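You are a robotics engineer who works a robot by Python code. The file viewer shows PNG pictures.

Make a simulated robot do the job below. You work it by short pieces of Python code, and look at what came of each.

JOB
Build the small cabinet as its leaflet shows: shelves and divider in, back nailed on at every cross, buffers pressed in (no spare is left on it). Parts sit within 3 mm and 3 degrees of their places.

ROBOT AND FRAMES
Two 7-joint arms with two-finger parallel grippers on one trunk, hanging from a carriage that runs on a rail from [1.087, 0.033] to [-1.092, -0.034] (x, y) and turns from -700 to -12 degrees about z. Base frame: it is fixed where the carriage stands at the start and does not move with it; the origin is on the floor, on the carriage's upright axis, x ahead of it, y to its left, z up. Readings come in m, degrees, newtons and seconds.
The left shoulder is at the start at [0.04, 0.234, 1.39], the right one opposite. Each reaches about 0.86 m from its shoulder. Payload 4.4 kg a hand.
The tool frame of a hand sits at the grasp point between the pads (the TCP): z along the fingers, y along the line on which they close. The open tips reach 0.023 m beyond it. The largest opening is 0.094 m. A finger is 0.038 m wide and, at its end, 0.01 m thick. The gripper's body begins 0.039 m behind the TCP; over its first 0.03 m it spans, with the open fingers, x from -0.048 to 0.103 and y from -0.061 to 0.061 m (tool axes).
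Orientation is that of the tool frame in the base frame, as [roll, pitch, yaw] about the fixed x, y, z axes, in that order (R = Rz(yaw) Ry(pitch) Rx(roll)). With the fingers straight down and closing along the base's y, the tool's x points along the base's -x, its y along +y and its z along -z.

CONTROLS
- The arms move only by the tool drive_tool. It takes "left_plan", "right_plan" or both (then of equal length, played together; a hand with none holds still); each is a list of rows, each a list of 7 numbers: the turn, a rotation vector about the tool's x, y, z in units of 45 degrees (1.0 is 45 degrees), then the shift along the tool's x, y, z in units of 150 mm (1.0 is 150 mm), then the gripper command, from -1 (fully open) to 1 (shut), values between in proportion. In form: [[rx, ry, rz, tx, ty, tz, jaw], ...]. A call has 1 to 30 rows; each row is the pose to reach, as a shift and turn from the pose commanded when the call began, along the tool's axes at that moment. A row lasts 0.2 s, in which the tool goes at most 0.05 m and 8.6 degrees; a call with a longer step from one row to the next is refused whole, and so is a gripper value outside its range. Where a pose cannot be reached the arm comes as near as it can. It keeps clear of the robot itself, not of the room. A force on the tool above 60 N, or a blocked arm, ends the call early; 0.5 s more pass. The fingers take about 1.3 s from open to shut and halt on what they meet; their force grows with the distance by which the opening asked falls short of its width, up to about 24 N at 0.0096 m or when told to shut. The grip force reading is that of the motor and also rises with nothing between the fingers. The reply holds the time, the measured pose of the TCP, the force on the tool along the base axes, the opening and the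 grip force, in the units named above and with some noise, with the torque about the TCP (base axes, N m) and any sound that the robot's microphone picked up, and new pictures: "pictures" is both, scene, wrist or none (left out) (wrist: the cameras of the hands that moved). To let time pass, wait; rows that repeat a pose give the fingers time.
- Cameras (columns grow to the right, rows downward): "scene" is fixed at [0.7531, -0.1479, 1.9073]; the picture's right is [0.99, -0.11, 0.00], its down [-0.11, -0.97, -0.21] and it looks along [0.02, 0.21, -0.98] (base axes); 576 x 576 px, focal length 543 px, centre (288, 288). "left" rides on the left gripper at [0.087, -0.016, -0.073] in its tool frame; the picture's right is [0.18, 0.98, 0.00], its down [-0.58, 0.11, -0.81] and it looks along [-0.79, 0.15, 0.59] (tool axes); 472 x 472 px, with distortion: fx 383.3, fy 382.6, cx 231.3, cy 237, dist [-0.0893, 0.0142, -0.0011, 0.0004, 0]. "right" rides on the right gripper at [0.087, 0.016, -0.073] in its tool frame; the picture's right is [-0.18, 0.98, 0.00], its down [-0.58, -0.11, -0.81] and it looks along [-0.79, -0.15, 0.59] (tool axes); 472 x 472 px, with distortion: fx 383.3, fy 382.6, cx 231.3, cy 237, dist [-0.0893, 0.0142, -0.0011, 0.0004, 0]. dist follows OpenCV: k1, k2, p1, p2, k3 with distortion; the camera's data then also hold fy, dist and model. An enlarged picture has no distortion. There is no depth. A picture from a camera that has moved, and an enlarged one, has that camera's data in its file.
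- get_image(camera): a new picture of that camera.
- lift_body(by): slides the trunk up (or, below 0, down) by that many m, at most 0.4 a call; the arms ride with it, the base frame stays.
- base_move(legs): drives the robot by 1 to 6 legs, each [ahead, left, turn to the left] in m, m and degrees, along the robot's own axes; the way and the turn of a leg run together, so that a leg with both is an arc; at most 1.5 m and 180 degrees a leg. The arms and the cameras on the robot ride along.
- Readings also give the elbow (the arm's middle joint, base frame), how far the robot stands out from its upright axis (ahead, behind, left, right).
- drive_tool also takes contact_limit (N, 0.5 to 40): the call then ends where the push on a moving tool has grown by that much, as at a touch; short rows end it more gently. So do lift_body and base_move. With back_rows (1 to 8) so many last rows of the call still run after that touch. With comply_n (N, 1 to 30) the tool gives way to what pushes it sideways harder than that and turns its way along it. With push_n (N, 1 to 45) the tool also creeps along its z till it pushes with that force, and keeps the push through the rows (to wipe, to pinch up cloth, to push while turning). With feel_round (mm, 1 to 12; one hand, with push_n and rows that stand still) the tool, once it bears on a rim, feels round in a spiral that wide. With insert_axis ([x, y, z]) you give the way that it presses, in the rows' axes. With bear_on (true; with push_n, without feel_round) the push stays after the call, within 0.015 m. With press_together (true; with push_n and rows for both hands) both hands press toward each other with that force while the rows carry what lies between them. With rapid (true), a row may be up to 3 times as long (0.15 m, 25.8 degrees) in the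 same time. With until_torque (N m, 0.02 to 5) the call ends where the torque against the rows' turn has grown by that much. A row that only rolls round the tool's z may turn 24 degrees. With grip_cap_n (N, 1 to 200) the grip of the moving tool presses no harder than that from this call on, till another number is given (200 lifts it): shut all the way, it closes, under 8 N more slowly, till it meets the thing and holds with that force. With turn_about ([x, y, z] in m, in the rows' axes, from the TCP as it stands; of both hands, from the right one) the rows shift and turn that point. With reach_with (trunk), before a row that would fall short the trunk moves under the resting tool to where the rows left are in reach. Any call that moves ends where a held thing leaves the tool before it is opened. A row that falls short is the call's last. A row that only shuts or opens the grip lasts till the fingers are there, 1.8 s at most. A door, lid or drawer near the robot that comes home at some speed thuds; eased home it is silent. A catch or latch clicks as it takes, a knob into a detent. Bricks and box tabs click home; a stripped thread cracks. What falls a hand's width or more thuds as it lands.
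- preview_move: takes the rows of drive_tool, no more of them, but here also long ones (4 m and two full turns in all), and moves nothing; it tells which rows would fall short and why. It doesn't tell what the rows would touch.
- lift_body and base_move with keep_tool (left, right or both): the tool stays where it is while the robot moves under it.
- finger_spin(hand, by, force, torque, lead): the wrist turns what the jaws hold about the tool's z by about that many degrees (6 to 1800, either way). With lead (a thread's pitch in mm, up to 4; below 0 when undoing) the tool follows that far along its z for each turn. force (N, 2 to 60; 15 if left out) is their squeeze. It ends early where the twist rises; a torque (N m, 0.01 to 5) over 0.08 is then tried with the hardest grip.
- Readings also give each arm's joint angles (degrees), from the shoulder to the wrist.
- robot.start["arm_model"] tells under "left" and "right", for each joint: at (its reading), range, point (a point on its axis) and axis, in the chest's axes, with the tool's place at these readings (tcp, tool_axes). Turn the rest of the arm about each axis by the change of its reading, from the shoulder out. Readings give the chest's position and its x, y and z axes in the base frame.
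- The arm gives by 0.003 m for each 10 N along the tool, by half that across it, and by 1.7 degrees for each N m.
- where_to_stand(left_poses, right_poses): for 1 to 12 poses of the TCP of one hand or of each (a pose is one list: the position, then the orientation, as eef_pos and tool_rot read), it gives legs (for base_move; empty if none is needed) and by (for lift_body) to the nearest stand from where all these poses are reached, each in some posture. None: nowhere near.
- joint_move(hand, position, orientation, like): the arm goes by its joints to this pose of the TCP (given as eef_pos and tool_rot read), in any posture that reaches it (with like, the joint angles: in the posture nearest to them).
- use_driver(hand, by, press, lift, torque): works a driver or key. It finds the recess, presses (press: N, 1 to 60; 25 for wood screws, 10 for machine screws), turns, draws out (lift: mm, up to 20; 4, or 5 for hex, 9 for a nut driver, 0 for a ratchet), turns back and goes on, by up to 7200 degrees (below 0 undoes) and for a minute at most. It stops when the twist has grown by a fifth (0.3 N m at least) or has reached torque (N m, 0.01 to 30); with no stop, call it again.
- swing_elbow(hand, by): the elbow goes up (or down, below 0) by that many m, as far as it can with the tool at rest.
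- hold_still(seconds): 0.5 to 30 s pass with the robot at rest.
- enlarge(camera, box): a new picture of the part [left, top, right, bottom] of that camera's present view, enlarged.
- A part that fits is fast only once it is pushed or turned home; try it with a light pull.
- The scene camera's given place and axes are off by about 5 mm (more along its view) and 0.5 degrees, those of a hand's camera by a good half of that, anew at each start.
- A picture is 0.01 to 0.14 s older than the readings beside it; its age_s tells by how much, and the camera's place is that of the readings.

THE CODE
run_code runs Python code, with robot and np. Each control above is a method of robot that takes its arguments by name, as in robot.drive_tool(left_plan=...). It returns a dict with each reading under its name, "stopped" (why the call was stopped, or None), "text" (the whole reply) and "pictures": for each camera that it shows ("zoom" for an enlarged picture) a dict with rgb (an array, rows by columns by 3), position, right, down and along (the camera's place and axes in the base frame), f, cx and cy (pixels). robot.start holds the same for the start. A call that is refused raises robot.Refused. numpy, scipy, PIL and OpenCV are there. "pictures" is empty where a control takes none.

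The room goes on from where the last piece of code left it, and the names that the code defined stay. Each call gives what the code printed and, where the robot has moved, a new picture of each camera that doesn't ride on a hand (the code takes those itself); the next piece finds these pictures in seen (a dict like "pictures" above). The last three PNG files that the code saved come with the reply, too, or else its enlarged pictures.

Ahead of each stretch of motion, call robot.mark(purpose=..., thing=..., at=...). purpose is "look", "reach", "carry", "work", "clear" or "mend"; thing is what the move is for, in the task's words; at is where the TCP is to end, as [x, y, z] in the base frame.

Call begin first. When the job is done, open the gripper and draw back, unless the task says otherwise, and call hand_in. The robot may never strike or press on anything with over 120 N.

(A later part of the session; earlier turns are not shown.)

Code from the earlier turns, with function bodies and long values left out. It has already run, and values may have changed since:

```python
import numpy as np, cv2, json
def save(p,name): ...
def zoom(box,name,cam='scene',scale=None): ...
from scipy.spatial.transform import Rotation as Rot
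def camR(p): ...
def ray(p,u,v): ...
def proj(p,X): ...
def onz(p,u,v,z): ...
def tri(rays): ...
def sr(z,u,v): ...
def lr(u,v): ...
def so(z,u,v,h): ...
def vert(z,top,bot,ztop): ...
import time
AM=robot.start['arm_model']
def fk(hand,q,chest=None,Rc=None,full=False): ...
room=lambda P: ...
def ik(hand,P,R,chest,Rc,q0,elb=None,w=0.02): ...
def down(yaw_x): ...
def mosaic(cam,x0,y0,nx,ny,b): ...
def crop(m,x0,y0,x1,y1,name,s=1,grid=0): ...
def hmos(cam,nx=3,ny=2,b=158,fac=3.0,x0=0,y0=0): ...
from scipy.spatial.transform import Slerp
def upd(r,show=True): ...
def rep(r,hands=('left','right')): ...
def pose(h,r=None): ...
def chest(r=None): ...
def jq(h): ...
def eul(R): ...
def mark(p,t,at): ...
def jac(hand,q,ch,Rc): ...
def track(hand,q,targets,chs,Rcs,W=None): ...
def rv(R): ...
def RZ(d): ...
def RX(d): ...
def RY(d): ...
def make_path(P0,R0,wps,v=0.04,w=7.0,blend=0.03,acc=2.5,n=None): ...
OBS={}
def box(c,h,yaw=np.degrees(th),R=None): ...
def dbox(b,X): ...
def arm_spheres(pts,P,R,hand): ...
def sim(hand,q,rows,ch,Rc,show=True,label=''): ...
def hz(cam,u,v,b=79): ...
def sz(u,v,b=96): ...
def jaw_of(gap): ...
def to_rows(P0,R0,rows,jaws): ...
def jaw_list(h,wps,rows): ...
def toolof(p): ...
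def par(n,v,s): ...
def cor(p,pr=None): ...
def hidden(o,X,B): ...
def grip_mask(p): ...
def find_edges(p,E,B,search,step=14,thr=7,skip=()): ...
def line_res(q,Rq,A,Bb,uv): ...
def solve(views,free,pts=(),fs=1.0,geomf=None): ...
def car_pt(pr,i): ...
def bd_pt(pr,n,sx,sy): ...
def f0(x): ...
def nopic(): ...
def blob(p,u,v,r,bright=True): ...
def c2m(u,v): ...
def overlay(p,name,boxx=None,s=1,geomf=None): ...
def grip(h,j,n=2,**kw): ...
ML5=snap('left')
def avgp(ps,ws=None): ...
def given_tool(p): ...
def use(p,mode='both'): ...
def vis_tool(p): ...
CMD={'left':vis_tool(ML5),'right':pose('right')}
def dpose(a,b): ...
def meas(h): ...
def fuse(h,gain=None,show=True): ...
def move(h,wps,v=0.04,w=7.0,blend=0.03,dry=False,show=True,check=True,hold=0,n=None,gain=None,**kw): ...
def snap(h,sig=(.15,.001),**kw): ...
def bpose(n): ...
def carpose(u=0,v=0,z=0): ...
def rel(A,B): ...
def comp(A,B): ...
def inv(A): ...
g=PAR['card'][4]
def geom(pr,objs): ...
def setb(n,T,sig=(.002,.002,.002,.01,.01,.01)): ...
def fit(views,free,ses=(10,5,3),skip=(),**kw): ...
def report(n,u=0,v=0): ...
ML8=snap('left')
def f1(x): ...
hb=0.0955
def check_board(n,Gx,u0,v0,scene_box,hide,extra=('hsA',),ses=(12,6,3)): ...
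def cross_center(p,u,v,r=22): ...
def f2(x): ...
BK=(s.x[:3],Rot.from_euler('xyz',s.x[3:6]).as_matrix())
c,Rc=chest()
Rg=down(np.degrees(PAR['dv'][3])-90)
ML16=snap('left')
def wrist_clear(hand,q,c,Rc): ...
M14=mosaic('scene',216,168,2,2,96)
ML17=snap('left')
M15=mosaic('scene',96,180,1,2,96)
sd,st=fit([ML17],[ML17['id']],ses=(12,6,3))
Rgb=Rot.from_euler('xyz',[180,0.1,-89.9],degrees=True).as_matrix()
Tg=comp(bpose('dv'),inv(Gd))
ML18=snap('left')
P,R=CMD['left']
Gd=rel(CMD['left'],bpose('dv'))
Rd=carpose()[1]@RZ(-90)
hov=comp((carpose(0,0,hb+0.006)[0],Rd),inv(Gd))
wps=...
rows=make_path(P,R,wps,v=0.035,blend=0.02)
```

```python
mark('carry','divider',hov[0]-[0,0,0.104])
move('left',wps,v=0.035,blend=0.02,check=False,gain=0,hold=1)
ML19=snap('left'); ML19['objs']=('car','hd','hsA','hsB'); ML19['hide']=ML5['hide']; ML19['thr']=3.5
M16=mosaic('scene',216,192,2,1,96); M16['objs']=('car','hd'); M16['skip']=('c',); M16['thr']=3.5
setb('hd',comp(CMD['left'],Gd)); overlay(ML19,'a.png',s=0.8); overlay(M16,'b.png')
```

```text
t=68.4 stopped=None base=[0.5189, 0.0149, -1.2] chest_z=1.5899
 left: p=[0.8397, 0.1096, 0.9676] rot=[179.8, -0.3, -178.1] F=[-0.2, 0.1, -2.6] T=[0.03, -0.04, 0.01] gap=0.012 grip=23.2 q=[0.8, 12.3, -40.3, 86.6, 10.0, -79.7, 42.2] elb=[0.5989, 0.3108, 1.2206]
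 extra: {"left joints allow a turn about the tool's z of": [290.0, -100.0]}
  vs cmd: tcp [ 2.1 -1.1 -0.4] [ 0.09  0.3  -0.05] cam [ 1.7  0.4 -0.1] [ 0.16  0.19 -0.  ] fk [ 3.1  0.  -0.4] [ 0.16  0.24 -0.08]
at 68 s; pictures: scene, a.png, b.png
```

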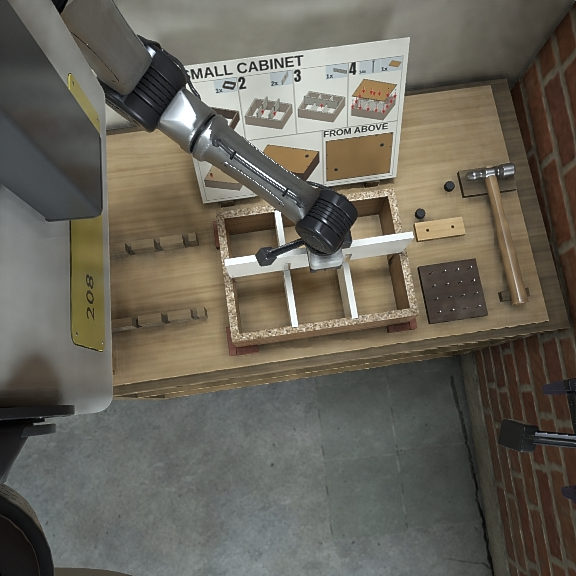

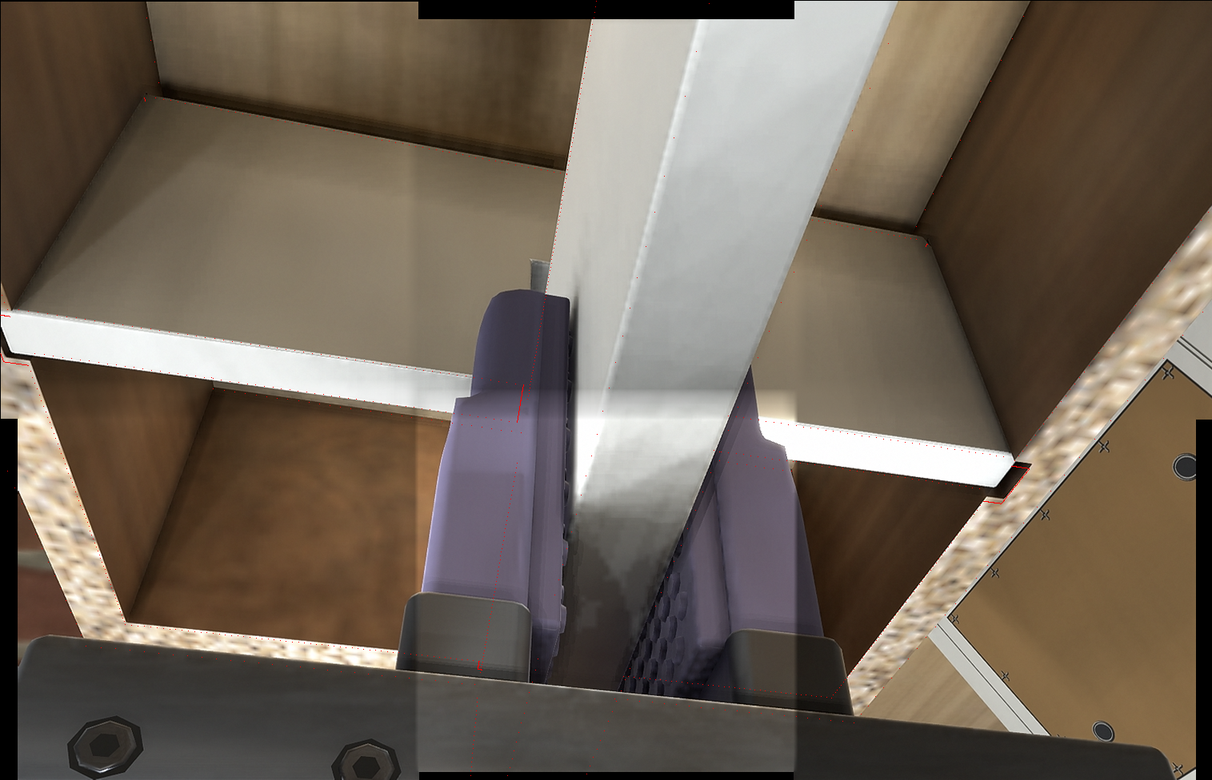

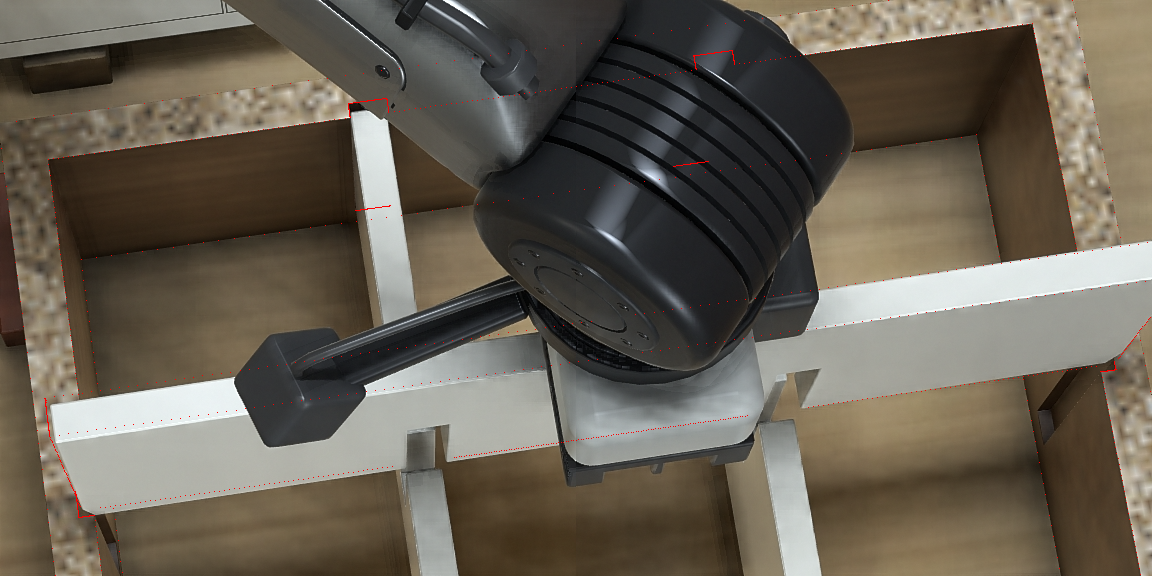

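```python
HID=[[(230,0),(870,0),(830,300),(770,470),(545,495),(530,345),(375,410),(330,455),(260,455),(225,380),(270,325),(470,270)]]
ML19,M16=check_board('hd',Gd,0,0,(216,192,3,1),HID,extra=('hsA','hsB'))
overlay(M16,'b.png',(0,200,1250,576),1.3); overlay(ML19,'a.png',s=0.7)
```

```text
[(245, 0.36, 0.87)] vis tool vs cmd (array([ 1.6, -0.7,  0.2]), array([ 0.24,  0.06, -0.14]))
by grip: hd in groove frame: top [  1.6  -0.8 101.7] rot [ -0.06   0.24 -90.14] lower corners [array([-167.1,   -0. ,    6.3]), array([170.1,  -0.8,   6. ])]
[(295, 0.49, 0.96), (140, 0.13, 0.34)]
hd in groove frame: top [  1.5  -0.8 101.5] rot [ -0.32   0.07 -89.46] lower corners [array([-167.6,   -2.3,    6.9]), array([169.5,   0.9,   5.1])]
board in tool [ 0.0001  0.0006 -0.0108] [179.74   0.36 -90.49]
at 68 s; pictures: b.png, a.png
```

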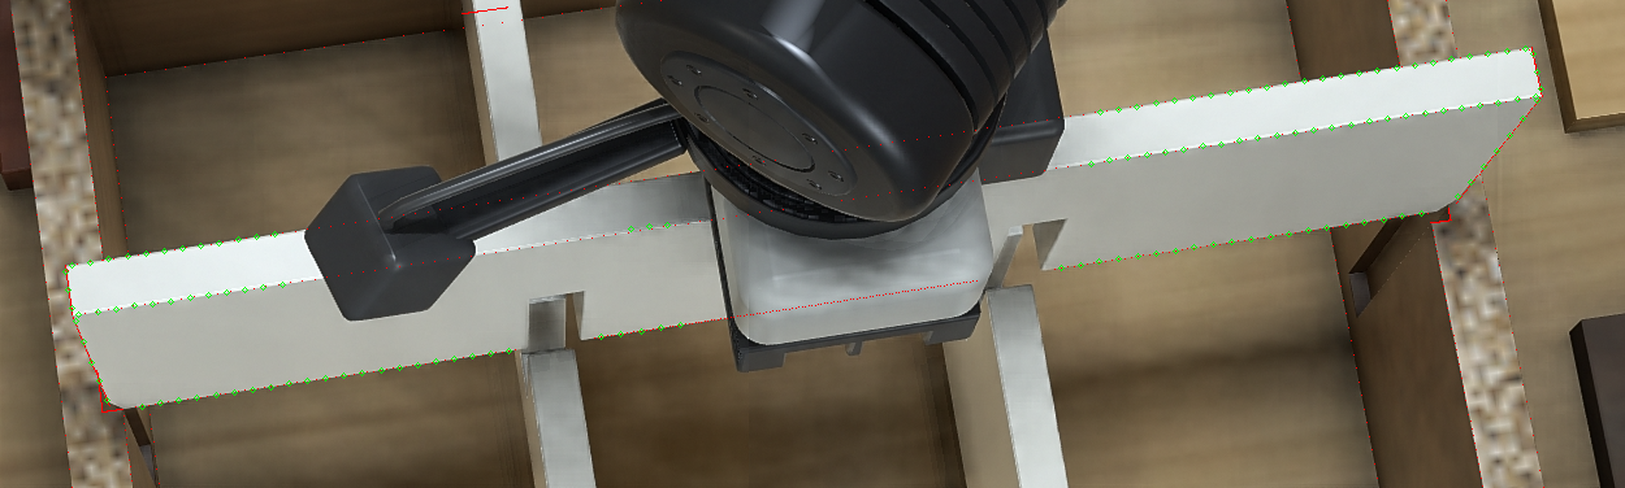

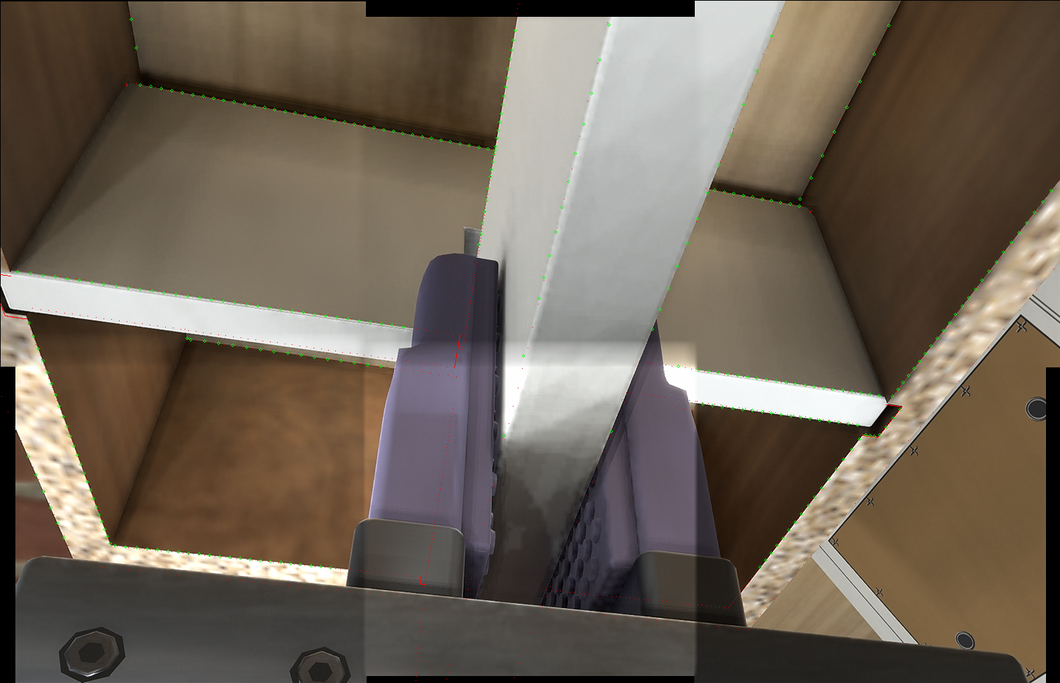

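```python
Gd=rel(vis_tool(ML19),bpose('hd')); CMD['left']=vis_tool(ML19)
T=comp((carpose(0.0003,0,hb+0.0015)[0],Rd),inv(Gd)); print(dpose(T,CMD['left']))
move('left',[T],n=4,check=False,gain=0,hold=1)
ML20,M17=check_board('hd',Gd,0,0,(216,192,3,1),HID,extra=('hsA','hsB'))
overlay(M17,'b.png',(0,200,1250,576),1.3)
```

```text
(array([-1.2,  0.8, -4.5]), array([-0.06, -0.32, -0.54]))
t=69.4 stopped=None base=[0.5189, 0.0149, -1.2] chest_z=1.5899
 left: p=[0.838, 0.1103, 0.9636] rot=[180.0, 0.4, -178.6] F=[0.0, -0.1, -2.5] T=[-0.06, -0.04, 0.14] gap=0.012 grip=24.0 q=[0.5, 12.5, -40.5, 86.2, 9.7, -78.3, 41.9] elb=[0.5964, 0.311, 1.2199]
 extra: {"left joints allow a turn about the tool's z of": [290.0, -100.0]}
  vs cmd: tcp [-0.  -0.1 -0.1] [-0.35 -0.15  0.04] cam [0.8 1.8 0.1] [-0.21 -0.18  0.18] fk [ 1.1  1.1 -0.4] [-0.32 -0.13  0.02]
[(254, 0.73, 1.25)] vis tool vs cmd (array([-0.2,  0.4, -0.2]), array([ 0.02, -0.16, -0.05]))
by grip: hd in groove frame: top [ 0.1  0.4 96.8] rot [  0.16   0.02 -90.05] lower corners [array([-168.2,    0.6,    0.8]), array([169. ,   0.3,   1.7])]
[(289, 0.58, 1.28), (137, 0.12, 0.23)]
hd in groove frame: top [-0.3  0.5 96.9] rot [  0.19  -0.02 -90.22] lower corners [array([-168.6,    1.1,    0.9]), array([168.6,  -0.2,   2. ])]
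board in tool [ 0.0008  0.0005 -0.0107] [179.87   0.27 -90.25]
at 69 s; pictures: scene, b.png
```

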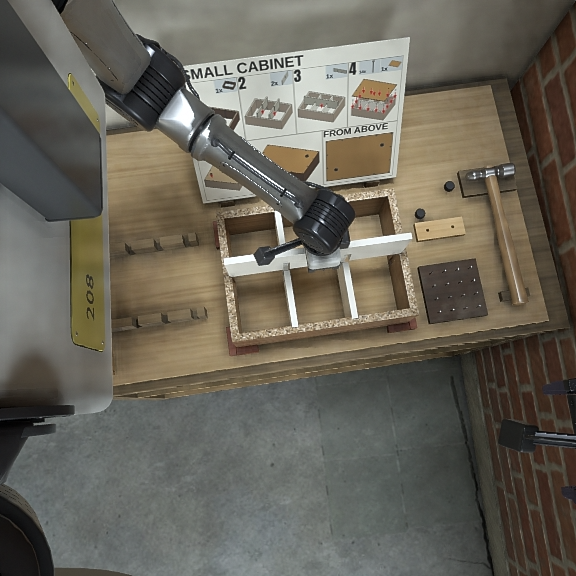

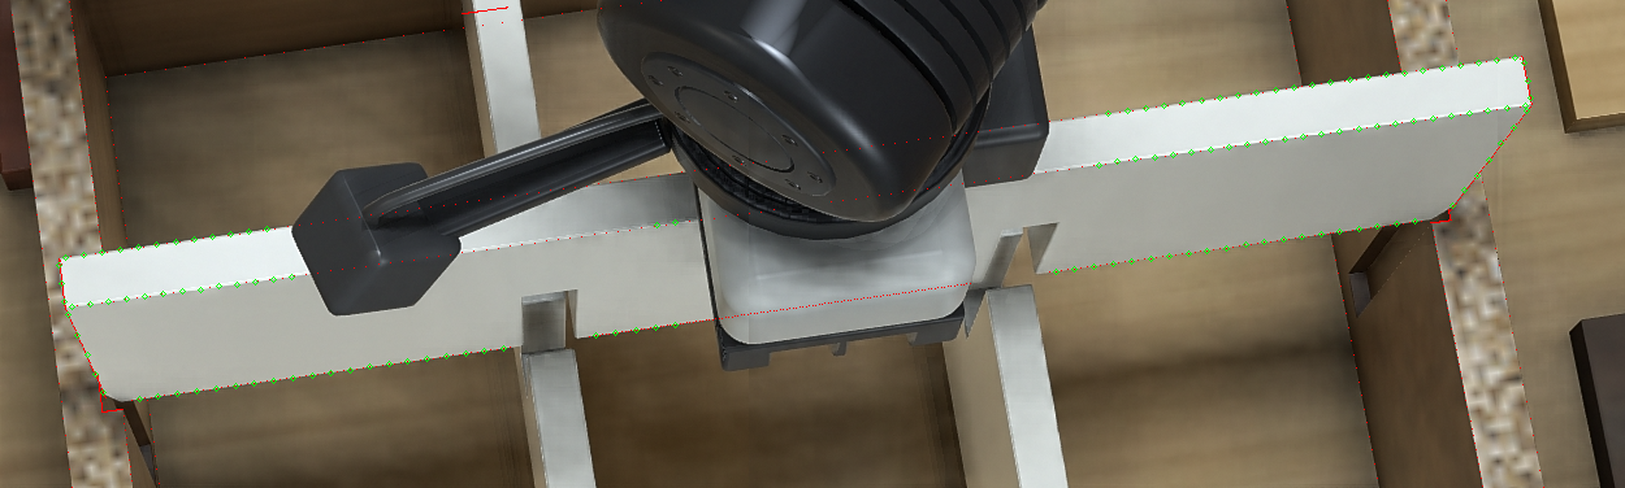

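```python
Gd=rel(vis_tool(ML20),bpose('hd'))
P,R=CMD['left']; mark('work','divider',P-[0,0,0.099])
move('left',[(P+np.array([0.0001,-0.0004,-0.002]),RZ(0.14)@R)],n=3,check=False,gain=0,hold=1)
ML21,M18=check_board('hd',Gd,0,0,(216,192,3,1),HID,extra=('hsA','hsB'))
overlay(M18,'b.png',(0,200,1250,576),1.3)
```

```text
t=70.3 stopped=None base=[0.5189, 0.0149, -1.2] chest_z=1.5899
 left: p=[0.8386, 0.1126, 0.9598] rot=[-180.0, 0.1, -178.4] F=[0.1, -2.3, -1.9] T=[-0.11, 0.08, 0.23] gap=0.012 grip=24.0 q=[0.6, 12.4, -40.3, 85.4, 10.0, -77.9, 41.8] elb=[0.5956, 0.3087, 1.2223]
 extra: {"left joints allow a turn about the tool's z of": [290.0, -100.0]}
  vs cmd: tcp [ 0.5  2.6 -1.9] [-0.36  0.15  0.1 ] cam [-0.4  3.2 -0.7] [-0.4   0.11  0.47] fk [ 1.   2.9 -1.8] [-0.38  0.19  0.17]
[(262, 0.56, 1.48)] vis tool vs cmd (array([ 0.1,  1.5, -1.3]), array([-0.05,  0.05,  0.06]))
by grip: hd in groove frame: top [-0.2  0.9 93.6] rot [  0.08   0.03 -90.04] lower corners [array([-168.7,    1.1,   -2.1]), array([168.5,   0.9,  -1.6])]
[(314, 0.58, 1.4), (138, 0.42, 0.42)]
hd in groove frame: top [ 0.2  1.1 93.6] rot [ -0.02  -0.06 -90.05] lower corners [array([-168.4,    1.1,   -1.8]), array([168.8,   0.8,  -2. ])]
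board in tool [ 0.0005  0.0005 -0.0105] [179.82   0.31 -90.24]
at 70 s; pictures: scene, b.png
```

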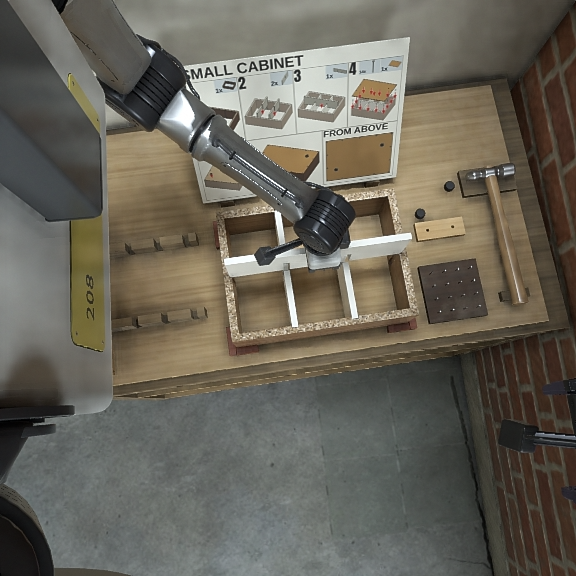

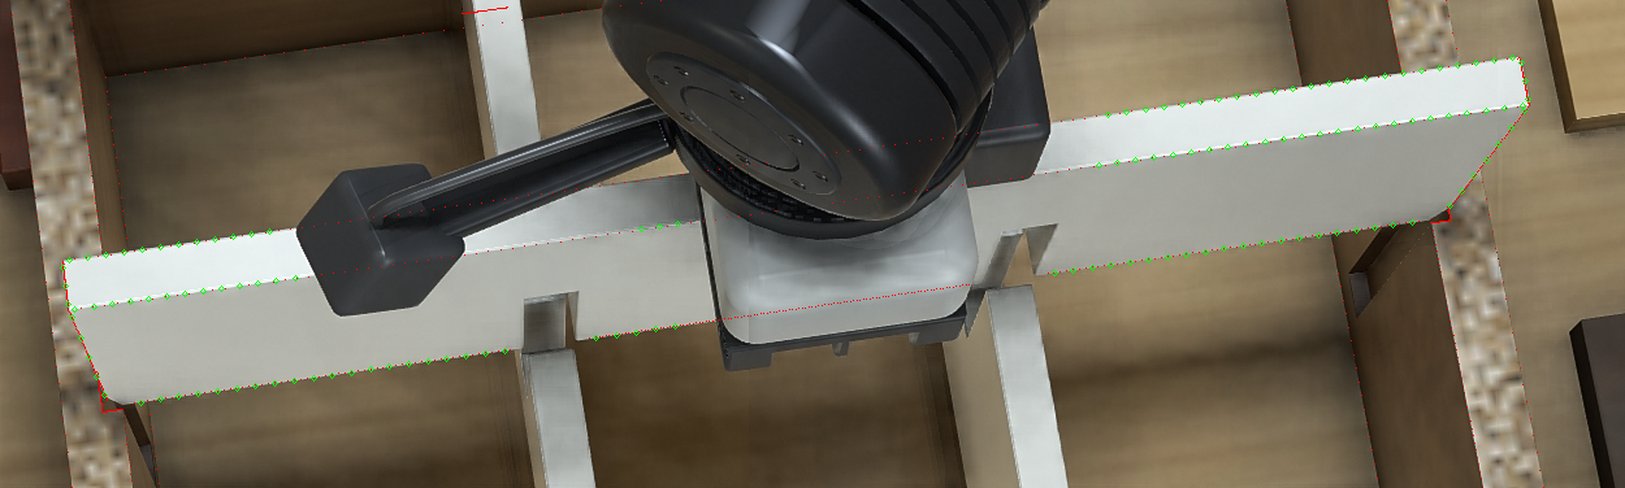

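```python
P,R=CMD['left']
P2=P+np.array([-0.0001,-0.0011,0])
r=move('left',[(P2-[0,0,0.0005],R),(P2-[0,0,0.014],R)],v=0.002,blend=0.0005,check=False,contact_limit=4,gain=0)
ML21,M18=check_board('hd',Gd,0,0,(216,192,3,1),HID,extra=('hsA','hsB'))
overlay(M18,'b.png',(0,200,1250,576),1.3)
```

```text
t=72.6 stopped=None base=[0.5189, 0.0149, -1.2] chest_z=1.5894
 left: p=[0.8369, 0.1098, 0.9487] rot=[179.6, 0.5, -178.4] F=[0.0, 2.0, -2.3] T=[0.14, -0.07, 0.21] gap=0.012 grip=23.6 q=[1.1, 11.8, -41.4, 82.6, 9.3, -75.7, 42.6] elb=[0.599, 0.303, 1.2182]
 extra: {"left joints allow a turn about the tool's z of": [280.0, -100.0]}
  vs cmd: tcp [-1.1  0.9  1. ] [ 0.05 -0.24  0.1 ] cam [-0.9  2.1  1.3] [ 0.15 -0.27  0.4 ] fk [-0.4  1.  -0.5] [ 0.02 -0.15  0.2 ]
[(229, 0.57, 1.44)] vis tool vs cmd (array([-1.3,  0.8,  0.1]), array([ 0.27, -0.46, -0.04]))
by grip: hd in groove frame: top [-1.9 -0.9 81. ] rot [  0.6    0.34 -90.14] lower corners [array([-169.5,    0.1,  -16.3]), array([167.7,  -0.7, -12.7])]
[(267, 0.61, 1.22), (138, 0.28, 0.37)]
hd in groove frame: top [-1.1 -1.1 80.8] rot [  0.48   0.37 -90.07] lower corners [array([-168.9,   -0.2,  -16.1]), array([168.3,  -0.6, -13.2])]
board in tool [ 0.0001  0.0005 -0.0104] [179.77   0.27 -90.26]
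at 73 s; pictures: scene, b.png
```

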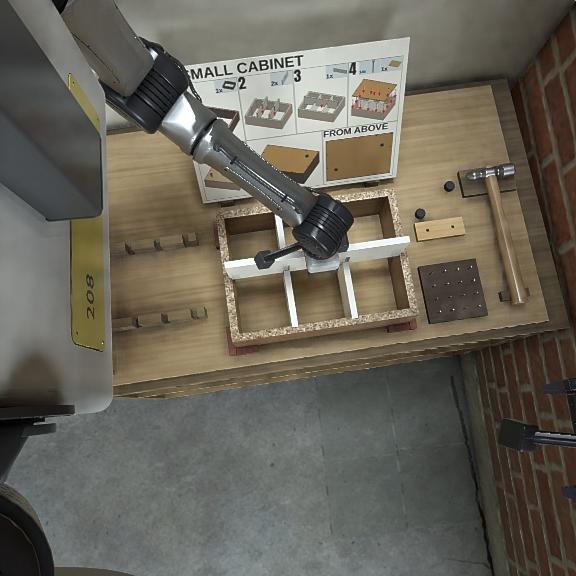

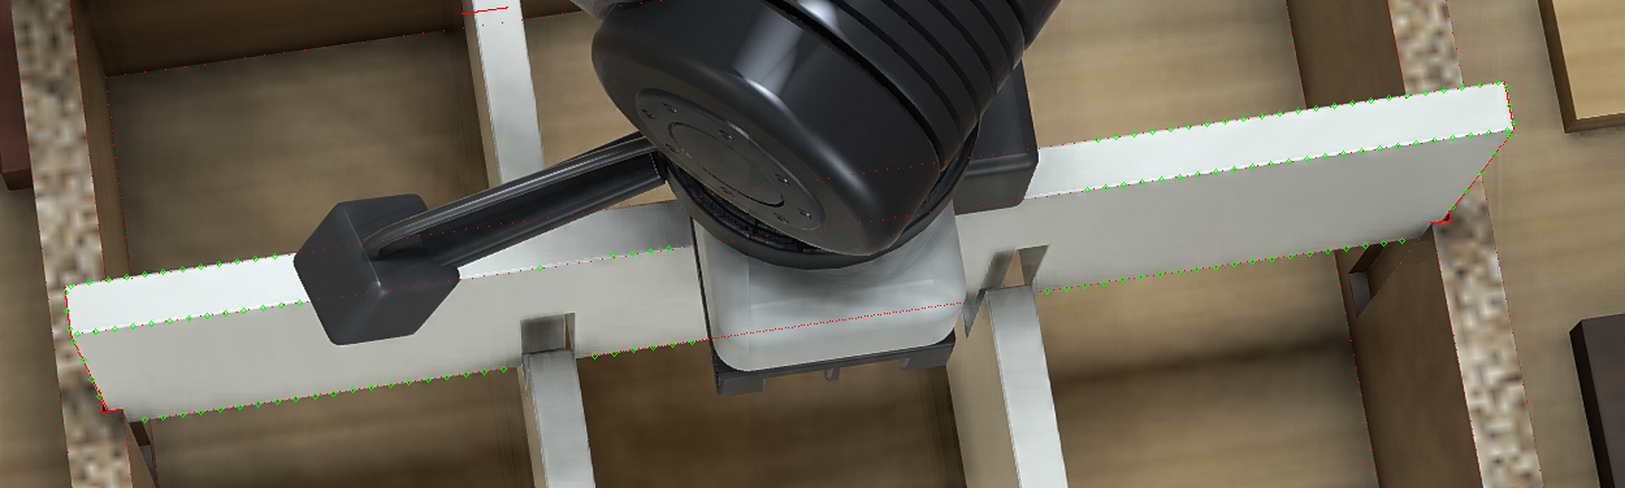

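```python
P,R=CMD['left']; R2=RY(0.2)@RZ(0.15)@R
P2=P+np.array([0.0005,0.0005,0])
r=move('left',[(P2-[0,0,0.005],R2),(P2-[0,0,0.087],R2)],v=0.005,blend=0.002,check=False,contact_limit=10,gain=0)
M19=mosaic('scene',216,192,3,1,96); M19['objs']=('car','hd'); setb('hd',comp(CMD['left'],Gd)); overlay(M19,'b.png',(0,200,1250,576),1.3)
```

```text
t=77.1 stopped=stopped in row 20 (left hand): the force on the tool changed by as much as was asked; the commanded pose now lies on the row's line, as far along as the tool got base=[0.5189, 0.0149, -1.2] chest_z=1.5893
 left: p=[0.8382, 0.1104, 0.8659] rot=[-180.0, 0.0, -178.3] F=[-0.8, 0.8, -3.0] T=[0.15, -0.06, 0.05] gap=0.012 grip=23.7 q=[5.2, 6.3, -41.4, 59.6, 9.5, -59.7, 39.4] elb=[0.6249, 0.266, 1.2175]
 extra: {"left joints allow a turn about the tool's z of": [270.0, -110.0], 'stopped in row 20 (left hand)': "the force on the tool changed by as much as was asked; the commanded pose now lies on the row's line, as far along as the tool got"}
  vs cmd: tcp [-0.3  1.   5.2] [-0.37  0.05  0.05] cam [-0.7  1.8  5.5] [-0.39 -0.04  0.12] fk [0.3 1.9 4.9] [-0.37  0.08  0.1 ]
at 77 s; pictures: scene, b.png
```

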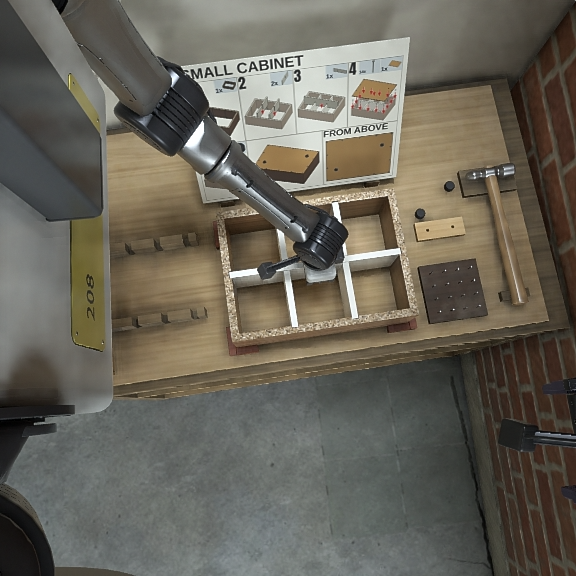

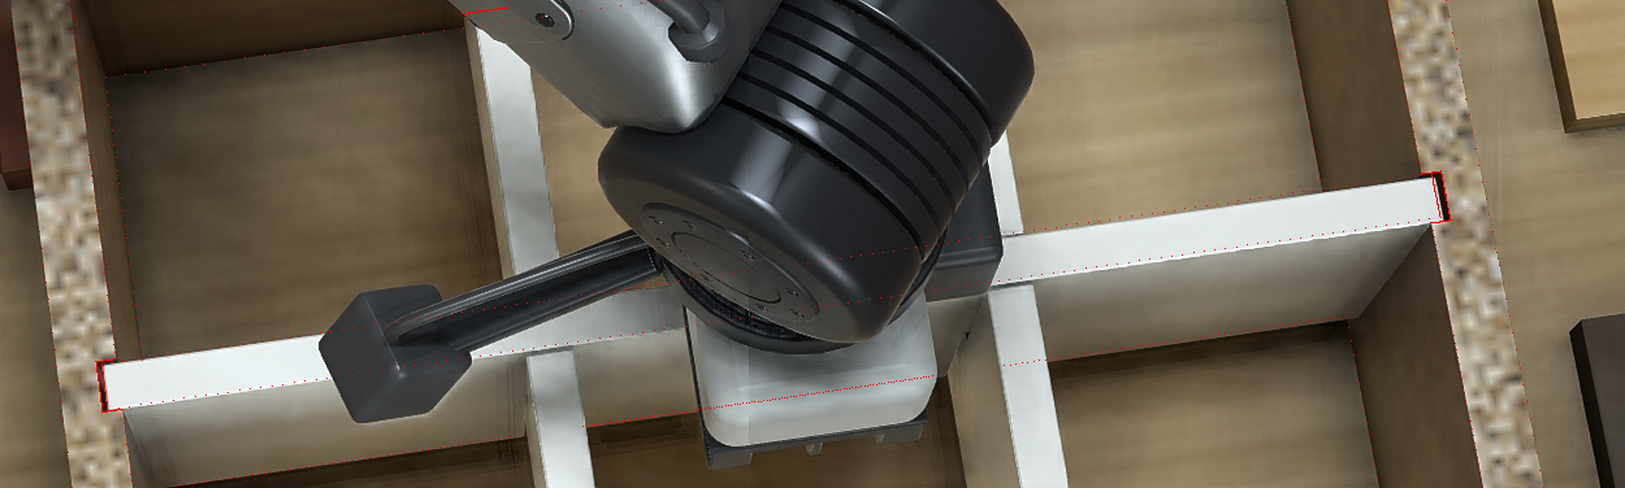

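```python
c,Rc=chest(); qR=jq('right'); PR,RR=pose('right')
Rcar=carpose()[1]
def panel_pts(T):   # T: panel frame, x long, y short, z normal (cross side)
    return np.array([T[0]+T[1]@[a,b,0] for a in np.linspace(-.18,.18,7) for b in np.linspace(-.13,.13,6)])
# panel frame in rack: z = +x(rack normal), y = down, x = y cross z
Rp=BK[1]@np.array([[0,-1,0],[0,0,-1],[1,0,0]]).T; PAN0=(BK[0]-BK[1]@[0.0015,0,0],Rp); print(np.linalg.det(Rp))
for sgn in (1,-1):
    Gp=(np.array([0,0,0.12]),np.array([[sgn,0,0],[0,0,1],[0,-sgn,0]]).T*1.0)
    Tg=comp(PAN0,inv(Gp)); print('sgn',sgn,Tg[0],np.round(eul(Tg[1]),1),np.linalg.det(Gp[1]))
    rows=make_path(PR,RR,[(np.array([0.6,-0.08,1.2]),Slerp([0,1],Rot.from_matrix([RR,Tg[1]]))(0.7).as_matrix()),(Tg[0]+[0,0,0.08],Tg[1]),Tg])
    q=sim('right',qR,rows,c,Rc,label='pick')
    Tp=comp(carpose(0,-0.037,0.0015),inv(Gp)); print(Tp[0],np.round(eul(Tp[1]),1))
    Rmid=Slerp([0,1],Rot.from_matrix([Tg[1],Tp[1]]))
    rows=make_path(*Tg,[(Tg[0]+[0,0,0.06],Tg[1]),(np.array([0.55,-0.05,1.13]),Rmid(0.45).as_matrix()),(Tp[0]+[0,0,0.2],Tp[1])])
    q=sim('right',q,rows,c,Rc,label='carry')
    print({k_:round(min(dbox(OBS[k_],panel_pts(comp(r_[:2],Gp))).min() for r_ in rows[3:]),3) for k_ in ('leaflet','carcass','bench')})
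    c2=c-[0,0,0.15]
    rows=make_path(Tp[0]+[0,0,0.05],Tp[1],[Tp]); q=sim('right',q,rows,c2,Rc,label='place')
nopic()
```

```text
1.0000000000000007
sgn 1 [0.3978 0.1266 1.0233] [-179.1    0.1  -88.2] 1.0
pick 25 rows q [  19.  -21. -146.   86. -152.   83. -126.] elb [ 0.649 -0.067  1.258] err 0.0261 0.3 margin 1.0 j 2 {'back': (0.029, 'body')}
[ 0.8427 -0.046   0.879 ] [-90.    0.    1.9]
carry 22 rows q [  87.  -23. -116.   98. -164.   43. -147.] elb [ 0.893 -0.054  1.555] err 0.4683 52.0 margin 0.0 j 2 {'back': (0.037, 'body')}
{'leaflet': np.float64(0.148), 'carcass': np.float64(0.007), 'bench': np.float64(0.058)}
place 3 rows q [ 113.    6. -105.   98. -164.   -6. -162.] elb [ 0.906 -0.234  1.578] err 0.6617 52.0 margin 0.0 j 2 {}
sgn -1 [0.3978 0.1266 1.0233] [179.1  -0.1  91.8] 1.0
pick 25 rows q [  15.  -16. -139.   86. -158.   86.   47.] elb [ 0.629 -0.095  1.242] err 0.0262 3.6 margin 2.0 j 4 {'back': (0.029, 'body')}
[ 0.8427 -0.046   0.879 ] [  90.     0.  -178.1]
carry 22 rows q [  41.   32. -109.   77. -162.  -50.  -72.] elb [ 0.762 -0.398  1.331] err 0.3052 74.6 margin 0.0 j 2 {'back': (0.037, 'body')}
{'leaflet': np.float64(0.148), 'carcass': np.float64(0.007), 'bench': np.float64(0.058)}
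place 3 rows q [  37.   26. -110.   63. -163.  -58.  -72.] elb [ 0.754 -0.36   1.153] err 0.0 0.0 margin 1.0 j 5 {}
at 77 s; pictures: z.png
```

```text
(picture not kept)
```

```python
def base_chest(bx,hd,z): return np.array([bx,bx*0.0307-0.001,z]),RZ(hd)
def postures(hand,P,R,c,Rc,n=12):
    out=[]; sg=1 if hand=='left' else -1
    sh=c+Rc@[0.04,sg*0.2344,0]; wr=P-R@[0,0,0.162]; ax=(wr-sh)/np.linalg.norm(wr-sh); e1=np.cross(ax,Rc@[1,0,0.01]); e1/=np.linalg.norm(e1); e2=np.cross(ax,e1)
    rng=np.random.default_rng(0)
    for an in np.linspace(0,2*np.pi,n,endpoint=False):
        el=(sh+wr)/2+0.25*(np.cos(an)*e1+np.sin(an)*e2)
        for q0 in ([0,20,-30,80,0,-60,0],[0,20,-30,80,90,-60,90],[0,20,-30,80,-90,-60,-90],[0,20,-30,80,-120,60,-90],[0,20,-30,80,120,60,90]):
            q,e,ea,pts=ik(hand,P,R,c,Rc,np.array(q0,float),el)
            if e<1e-3 and ea<0.3 and not any(np.abs(q-o[0]).max()<12 for o in out): out.append((q,pts))
    return out
sgn=-1; Gp=(np.array([0,0,0.12]),np.array([[sgn,0,0],[0,0,1],[0,-sgn,0]]).T*1.0)
Tg=comp(PAN0,inv(Gp)); Tp=comp(carpose(0,-0.037,0.0015),inv(Gp))
t=time.time()
for bx,z in ((0.52,1.59),(0.35,1.59),(0.35,1.45)):
    c_,Rc_=base_chest(bx,-1.2,z); print('pick',bx,z)
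    for q,pts in postures('right',*Tg,c_,Rc_,8): print('   ',q.round(0),pts[3].round(2))
c_,Rc_=base_chest(0.52,-1.2,1.42); print('place')
for q,pts in postures('right',*Tp,c_,Rc_,8): print('   ',q.round(0),pts[3].round(2))
print(time.time()-t); nopic()
```

```text
pick 0.52 1.59
    [-29.   1. -81.  86. -30. -81. 172.] [ 0.38 -0.19  1.26]
    [ -14.    1. -101.   86.  -14.  -88. -171.] [ 0.46 -0.19  1.23]
    [  11.  -12. -133.   86. -164.   88.   41.] [ 0.61 -0.12  1.23]
    [-15.   1. -99.  86. 164.  88.   7.] [ 0.45 -0.19  1.23]
    [-42.  -3. -66.  86. -42. -73. 160.] [ 0.32 -0.17  1.3 ]
    [-41.  -2. -67.  86. 139.  73. -19.] [ 0.32 -0.17  1.3 ]
    [-63. -20. -36.  86. -61. -48. 137.] [ 0.26 -0.07  1.41]
    [-63. -20. -37.  86. 120.  49. -42.] [ 0.26 -0.07  1.41]
    [  20.  -23. -147.   86. -151.   82.   55.] [ 0.65 -0.06  1.26]
    [  20.  -23. -147.   86.   29.  -82. -125.] [ 0.65 -0.06  1.26]
    [  11.  -12. -133.   86.   16.  -88. -140.] [ 0.61 -0.12  1.23]
pick 0.35 1.59
    [ -4.   1. -85.  91.  -5. -90. 172.] [ 0.36 -0.2   1.22]
    [  10.   -0. -101.   91.    9.  -89. -172.] [ 0.44 -0.19  1.22]
    [  17.   -2. -109.   91. -164.   88.   16.] [ 0.49 -0.18  1.23]
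    [-15.  -2. -72.  91. 164.  88. -21.] [ 0.3  -0.18  1.23]
    [-29.  -8. -57.  91. -29. -81. 144.] [ 0.23 -0.14  1.26]
    [-27.  -7. -58.  91. 152.  82. -35.] [ 0.23 -0.15  1.26]
    [-45. -23. -37.  91. -45. -66. 123.] [ 0.17 -0.06  1.33]
    [-45. -23. -37.  91. 135.  66. -57.] [ 0.17 -0.06  1.33]
    [  46.  -23. -144.   91.   44.  -67. -129.] [ 0.61 -0.07  1.34]
    [  46.  -23. -144.   91. -136.   67.   51.] [ 0.61 -0.07  1.34]
    [  28.   -7. -122.   91.   27.  -83. -151.] [ 0.54 -0.16  1.26]
    [  28.   -7. -121.   91. -154.   83.   29.] [ 0.54 -0.16  1.26]
pick 0.35 1.45
    [  -3.   -2.  -87.  113.   -5. -115.  172.] [ 0.37 -0.18  1.08]
    [  10.   -2.  -97.  113.   10. -114. -172.] [ 0.44 -0.18  1.08]
    [  15.   -3. -101.  113. -164.  112.   15.] [ 0.48 -0.18  1.09]
    [-14.  -3. -79. 113. 164. 112. -20.] [ 0.3  -0.17  1.09]
    [ -34.  -10.  -64.  113.  -36. -102.  137.] [ 0.19 -0.13  1.14]
    [-33.  -9. -65. 113. 145. 103. -42.] [ 0.2  -0.13  1.14]
    [-55. -23. -51. 113. -52. -83. 117.] [ 0.13 -0.05  1.24]
    [-55. -23. -51. 113. 128.  83. -63.] [ 0.13 -0.05  1.24]
    [  56.  -23. -129.  113.   51.  -83. -123.] [ 0.66 -0.06  1.25]
    [  56.  -23. -129.  113. -129.   83.   57.] [ 0.66 -0.06  1.25]
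    [  34.   -9. -115.  113.   34. -103. -144.] [ 0.58 -0.14  1.14]
    [  33.   -9. -115.  113. -146.  103.   35.] [ 0.58 -0.14  1.14]
place
    [ 22.  29. -78.  68. 164. -54. -52.] [ 0.69 -0.38  1.11]
    [  38.   29. -108.   68. -164.  -54.  -71.] [ 0.75 -0.38  1.14]
    [ 29.  30. -91.  68.  -2.  53. 120.] [ 0.72 -0.38  1.12]
    [  4.  19. -38.  68. 123. -68. -31.] [ 0.6  -0.32  1.06]
    [  6.  21. -44.  68. -52.  65. 146.] [ 0.61 -0.34  1.07]
    [ -3.  -2.   0.  68.  87. -92. -25.] [ 0.57 -0.21  1.04]
    [ -3.   0.  -4.  68. -90.  89. 155.] [ 0.57 -0.22  1.04]
    [   4.  -22.   38.   68.   51. -115.  -34.] [ 0.61 -0.1   1.07]
    [   3.  -21.   34.   68. -126.  113.  147.] [ 0.6  -0.1   1.07]
    [  54.   17. -147.   68. -123.  -68.  -92.] [ 0.83 -0.32  1.19]
    [  54.   17. -147.   68.   57.   68.   88.] [ 0.83 -0.32  1.19]
115.10565638542175
at 77 s; pictures: z.png
```

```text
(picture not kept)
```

```python
_K={}
for h in ('left','right'):
    m=AM[h]; A=np.array(m['axis'],float); A/=np.linalg.norm(A,axis=1)[:,None]
    Ks=np.array([[[0,-a[2],a[1]],[a[2],0,-a[0]],[-a[1],a[0],0]] for a in A])
    _K[h]=(A,np.array(m['point'],float),Ks,Ks@Ks,np.array(m['at']),np.array(m['tcp']),np.array(m['tool_axes']).T)
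I3=np.eye(3)
def fk(hand,q,chest=None,Rc=None,full=False):
    A,Pt,Ks,K2,at,tcp,ta=_K[hand]; an=np.radians(np.asarray(q)-at)
    Rs=I3+np.sin(an)[:,None,None]*Ks+(1-np.cos(an))[:,None,None]*K2
    R=I3 if Rc is None else Rc; t_=np.zeros(3) if chest is None else chest; pts=np.empty((7,3)); axs=np.empty((7,3))
    for i in range(7):
        pts[i]=R@Pt[i]+t_; axs[i]=R@A[i]; R=R@Rs[i]; t_=pts[i]-R@Pt[i]
    P=R@tcp+t_; R=R@ta
    return (P,R,pts,axs) if full else (P,R)
def rv(R):
    v=np.array([R[2,1]-R[1,2],R[0,2]-R[2,0],R[1,0]-R[0,1]])/2; s_=np.sqrt(v@v); c_=(R[0,0]+R[1,1]+R[2,2]-1)/2
    if s_<1e-4: return v if c_>0 else Rot.from_matrix(R).as_rotvec()
    return v*np.arctan2(s_,c_)/s_
LIM={h:np.array(AM[h]['range']).T for h in AM}
def track(hand,q,targets,chs,Rcs,its=3):
    q=np.array(q,float); out=[]; lo,hi=LIM[hand]; I6=1e-5*np.eye(6)
    for (P,R),c_,Rc_ in zip(targets,chs,Rcs):
        for it in range(its+1):
            p,Rq,pts,axs=fk(hand,q,c_,Rc_,True); e=np.r_[P-p,rv(R@Rq.T)]
            if it==its: break
            d=p-pts; J=np.vstack([(axs[:,[1,2,0]]*d[:,[2,0,1]]-axs[:,[2,0,1]]*d[:,[1,2,0]]).T,axs.T]); Wi=np.ones(7)
            for _ in range(3):
                dq=np.degrees((Wi[:,None]*J.T)@np.linalg.solve((J*Wi)@J.T+I6,e)); dq*=min(1,25/max(1e-9,np.abs(dq).max()))
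                bad=((q+dq<lo)|(q+dq>hi))&(Wi>0)
                if not bad.any(): break
                Wi=Wi*(~bad)
            q=np.clip(q+dq,lo,hi)
        out.append((q.copy(),pts,np.linalg.norm(e[:3]),np.degrees(np.linalg.norm(e[3:]))))
    return out
def lin(T0,wps,step=0.04,deg=8):
    rows=[]
    for T1 in wps:
        r_=rv(T1[1]@T0[1].T); n_=int(max(np.linalg.norm(T1[0]-T0[0])/step,np.degrees(np.linalg.norm(r_))/deg))+1
        s_=np.arange(1,n_+1)/n_; Rs=Rot.from_rotvec(np.outer(s_,r_)).as_matrix()@T0[1]
        rows+=[(T0[0]+(T1[0]-T0[0])*a,b) for a,b in zip(s_,Rs)]; T0=T1
    return rows
def score(hand,q,rows,c_,Rc_):
    o=track(hand,q,rows,[c_]*len(rows),[Rc_]*len(rows),2); Q=np.array([q]+[x[0] for x in o]); lo,hi=LIM[hand]
    mg=np.minimum(Q-lo,hi-Q)[1:]; err=max(x[2] for x in o)+0.003*max(x[3] for x in o)
    return err*2000+np.clip(12-mg.min(0),0,None).sum()*3+np.abs(np.diff(Q,axis=0)).sum()*0.02+len(rows)*0.4+np.clip(np.abs(np.diff(Q,axis=0)).max()-15,0,None),Q[-1],o
def slerp(R0,R1,s_): return Rot.from_rotvec(rv(R1@R0.T)*s_).as_matrix()@R0
rng=np.random.default_rng(1); c,Rc=chest(); t=time.time()
Tpre=(Tg[0]+[0,0,0.07],Tg[1]); res=[]
for i in range(150):
    dirn=rng.choice([1,-1]); yaw=178.7+rng.uniform(0.2,0.9)*(-87 if dirn==1 else 273)
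    mid=(np.array([rng.uniform(.55,.85),rng.uniform(-.15,.1),rng.uniform(1.1,1.22)]),down(yaw))
    if dirn==-1: continue
    s_,q,o=score('right',qR,lin((PR,RR),[mid,Tpre,Tg]),c,Rc); res.append((s_,q,mid))
res.sort(key=lambda x:x[0])
for s_,q,mid in res[:4]: print(round(s_,1),q.round(0),mid[0].round(2),np.round(eul(mid[1])))
qpick=res[0][1]; MID1=res[0][2]; res=[]
Thi=(Tp[0]+[0,0,0.22],Tp[1]); Tup=(Tg[0]+[0,0,0.05],Tg[1])
for i in range(500):
    a,b=np.sort(rng.uniform(0,1,2)); a2,b2=np.sort(rng.uniform(0,1,2))
    def ori(yw,ti): return RZ(90*yw)@Rot.from_rotvec(-np.radians(90*ti)*Rcar[:,1]).as_matrix()@Tg[1]
    m1=(np.array([rng.uniform(.45,.75),rng.uniform(-.1,.13),rng.uniform(1.08,1.2)]),ori(a,a2)); m2=(np.array([rng.uniform(.6,.9),rng.uniform(-.15,.1),rng.uniform(1.08,1.2)]),ori(b,b2))
    s_,q,o=score('right',qpick,lin(Tg,[Tup,m1,m2,Thi]),c,Rc); res.append((s_,q,m1,m2,(a,a2,b,b2)))
res.sort(key=lambda x:x[0])
for s_,q,m1,m2,ab in res[:6]: print(round(s_,1),q.round(0),m1[0].round(2),m2[0].round(2),np.round(ab,2))
print(time.time()-t); nopic()
```

```text
60.1 [  12.  -13. -135.   86. -163.   87.   42.] [ 0.74 -0.06  1.13] [180.   0. 143.]
60.3 [  11.  -12. -134.   86. -164.   88.   41.] [ 0.85 -0.03  1.14] [180.   0. 113.]
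60.4 [  12.  -13. -134.   86. -164.   88.   42.] [ 0.71 -0.07  1.15] [180.   0. 119.]
60.5 [  12.  -13. -134.   86. -164.   88.   41.] [0.83 0.01 1.11] [180.   0. 156.]
64.5 [  56.   27. -134.   82. -135.  -55.  -89.] [0.59 0.12 1.14] [0.9  0.03 1.18] [0.03 0.03 0.97 0.05]
65.5 [  42.   35. -108.   82. -163.  -47.  -71.] [0.74 0.09 1.16] [ 0.84 -0.1   1.09] [0.08 0.08 0.58 0.09]
66.4 [  42.   35. -108.   82. -163.  -47.  -71.] [0.74 0.04 1.12] [0.85 0.09 1.15] [0.4  0.15 0.78 0.17]
67.5 [  41.   35. -108.   82. -164.  -47.  -71.] [0.74 0.03 1.11] [ 0.84 -0.14  1.19] [0.49 0.06 0.51 0.12]
75.8 [  43.   34. -110.   82. -161.  -47.  -72.] [0.67 0.09 1.12] [0.68 0.09 1.18] [0.7  0.03 0.87 0.11]
76.0 [  41.   35. -108.   82. -164.  -47.  -70.] [0.48 0.02 1.15] [0.85 0.09 1.13] [0.36 0.02 0.88 0.16]
14.441861629486084
at 77 s; pictures: z.png
```

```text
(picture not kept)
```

```python
sgn=1; Gp=(np.array([0,0,0.12]),np.array([[sgn,0,0],[0,0,1],[0,-sgn,0]]).T*1.0)
Tg=comp(PAN0,inv(Gp)); Tp=comp(carpose(0,-0.037,0.0015),inv(Gp))
P,R=CMD['left']; PARK=(np.array([0.95,0.26,1.13]),down(180))
rowsL=make_path(P,R,[(P+[0,0,0.07],R),PARK]); qLp=sim('left',jq('left'),rowsL,c,Rc,label='left park')
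Pq,Rq,ptsL,_=fk('left',qLp,c,Rc,True); XL,rL,_=arm_spheres(ptsL,Pq,Rq,'left'); XL=np.vstack([XL,Pq+Rq@[0,0,0.01]]); rL=np.r_[rL,0.04]
Tmid=(np.array([0.60,-0.02,1.16]),down(-100)); Tpre=(Tg[0]+[0,0,0.07],Tg[1])
def ori(yw,ti): return RZ(90*yw)@Rot.from_rotvec(-np.radians(90*ti)*Rcar[:,1]).as_matrix()@Tg[1]
Thi=(Tp[0]+[0,0,0.15],Tp[1]); Tup=(Tg[0]+[0,0,0.045],Tg[1])
for elb in [(0.6,-0.4,1.3),(0.5,-0.3,1.2),(0.7,-0.3,1.3)]:
    qm,e,ea,pts=ik('right',*Tmid,c,Rc,np.array([10,20,-90,100,10,-90,10.]),np.array(elb)); print('mid',qm.round(0),pts[3].round(2),e)
    s_,qp,o=score('right',qm,lin(Tmid,[Tpre,Tg]),c,Rc); print(' pick',round(s_,1),qp.round(0),o[-1][1][3].round(2))
    res=[]
    for i in range(250):
        a,b=np.sort(rng.uniform(0,1,2)); a2,b2=np.sort(rng.uniform(0,1,2))
        m1=(np.array([rng.uniform(.42,.65),rng.uniform(-.1,.13),rng.uniform(1.05,1.13)]),ori(a,a2)); m2=(np.array([rng.uniform(.6,.85),rng.uniform(-.15,.05),rng.uniform(1.02,1.1)]),ori(b,b2))
        rows=lin(Tg,[Tup,m1,m2,Thi]); s_,q,o=score('right',qp,rows,c,Rc)
        X=np.vstack([panel_pts(comp(r_,Gp)) for r_ in rows[2:]]); cl=min(dbox(OBS['carcass'],X).min(),dbox(OBS['leaflet'],X).min(),(np.linalg.norm(X[:,None]-XL[None],axis=2)-rL).min())
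        res.append((s_+max(0,0.06-cl)*1000,q,m1,m2,(a,a2,b,b2),cl))
    res.sort(key=lambda x:x[0])
    for s_,q,m1,m2,ab,cl in res[:3]: print('  ',round(s_,1),q.round(0),m1[0].round(2),m2[0].round(2),np.round(ab,2),round(cl,3))
nopic()
```

```text
left park 11 rows q [ 11.  29. -26. 103.  31. -99.  31.] elb [0.663 0.415 1.266] err 0.0 0.0 margin 16.0 j 6 {'wall': (0.02, 'elbow'), 'carcass': (0.035, 'body')}
mid [   9.   23.  -91.  134.    9. -111.   13.] [ 0.61 -0.34  1.24] 3.909915616266692e-07
 pick 29.0 [  -6.   -1. -111.   86.   -6.  -90.   18.] [ 0.51 -0.18  1.22]
   85.9 [  50.   16. -144.   62. -127.  -68.   91.] [ 0.47 -0.09  1.12] [ 0.84 -0.07  1.06] [0.16 0.42 0.19 0.79] 0.055
   87.6 [  50.   16. -144.   62. -127.  -68.   91.] [ 0.49 -0.09  1.09] [ 0.79 -0.11  1.1 ] [0.21 0.37 0.26 0.99] 0.021
   87.9 [  51.   16. -144.   63. -126.  -68.   91.] [ 0.46 -0.09  1.13] [ 0.62 -0.12  1.1 ] [0.02 0.42 0.37 0.61] 0.059
mid [ -10.   20.  -73.  134.   -4. -112.   -9.] [ 0.5  -0.32  1.23] 1.244529733416545e-07
 pick 27.8 [-20.   2. -94.  86. -21. -86.   2.] [ 0.43 -0.19  1.24]
   44.1 [  47.   20. -135.   63. -136.  -64.   95.] [ 0.49 -0.    1.1 ] [ 0.81 -0.1   1.1 ] [0.06 0.47 0.54 0.78] 0.037
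   44.3 [  50.   17. -143.   62. -128.  -68.   92.] [ 0.43 -0.09  1.12] [ 0.69 -0.1   1.06] [0.06 0.56 0.16 0.97] 0.065
   45.1 [  49.   18. -140.   63. -131.  -66.   93.] [ 0.47 -0.03  1.13] [ 0.71 -0.02  1.06] [0.17 0.39 0.69 0.86] 0.05
mid [  28.   20. -109.  134.   21. -105.   33.] [ 0.72 -0.32  1.26] 4.139529399770896e-08
 pick 17.5 [   6.   -8. -127.   86.    9.  -89.   33.] [ 0.58 -0.14  1.22]
   96.8 [  51.   16. -144.   63. -126.  -68.   91.] [ 0.48 -0.03  1.13] [ 0.63 -0.07  1.09] [0.28 0.35 0.44 0.72] 0.047
   98.8 [  50.   17. -143.   62. -128.  -68.   91.] [ 0.44 -0.06  1.08] [ 0.76 -0.06  1.06] [0.3  0.64 0.4  0.95] 0.043
   101.2 [  51.   16. -145.   63. -125.  -69.   91.] [ 0.43 -0.08  1.12] [ 0.69 -0.14  1.03] [0.4  0.55 0.75 0.68] 0.032
at 77 s; pictures: z.png
```

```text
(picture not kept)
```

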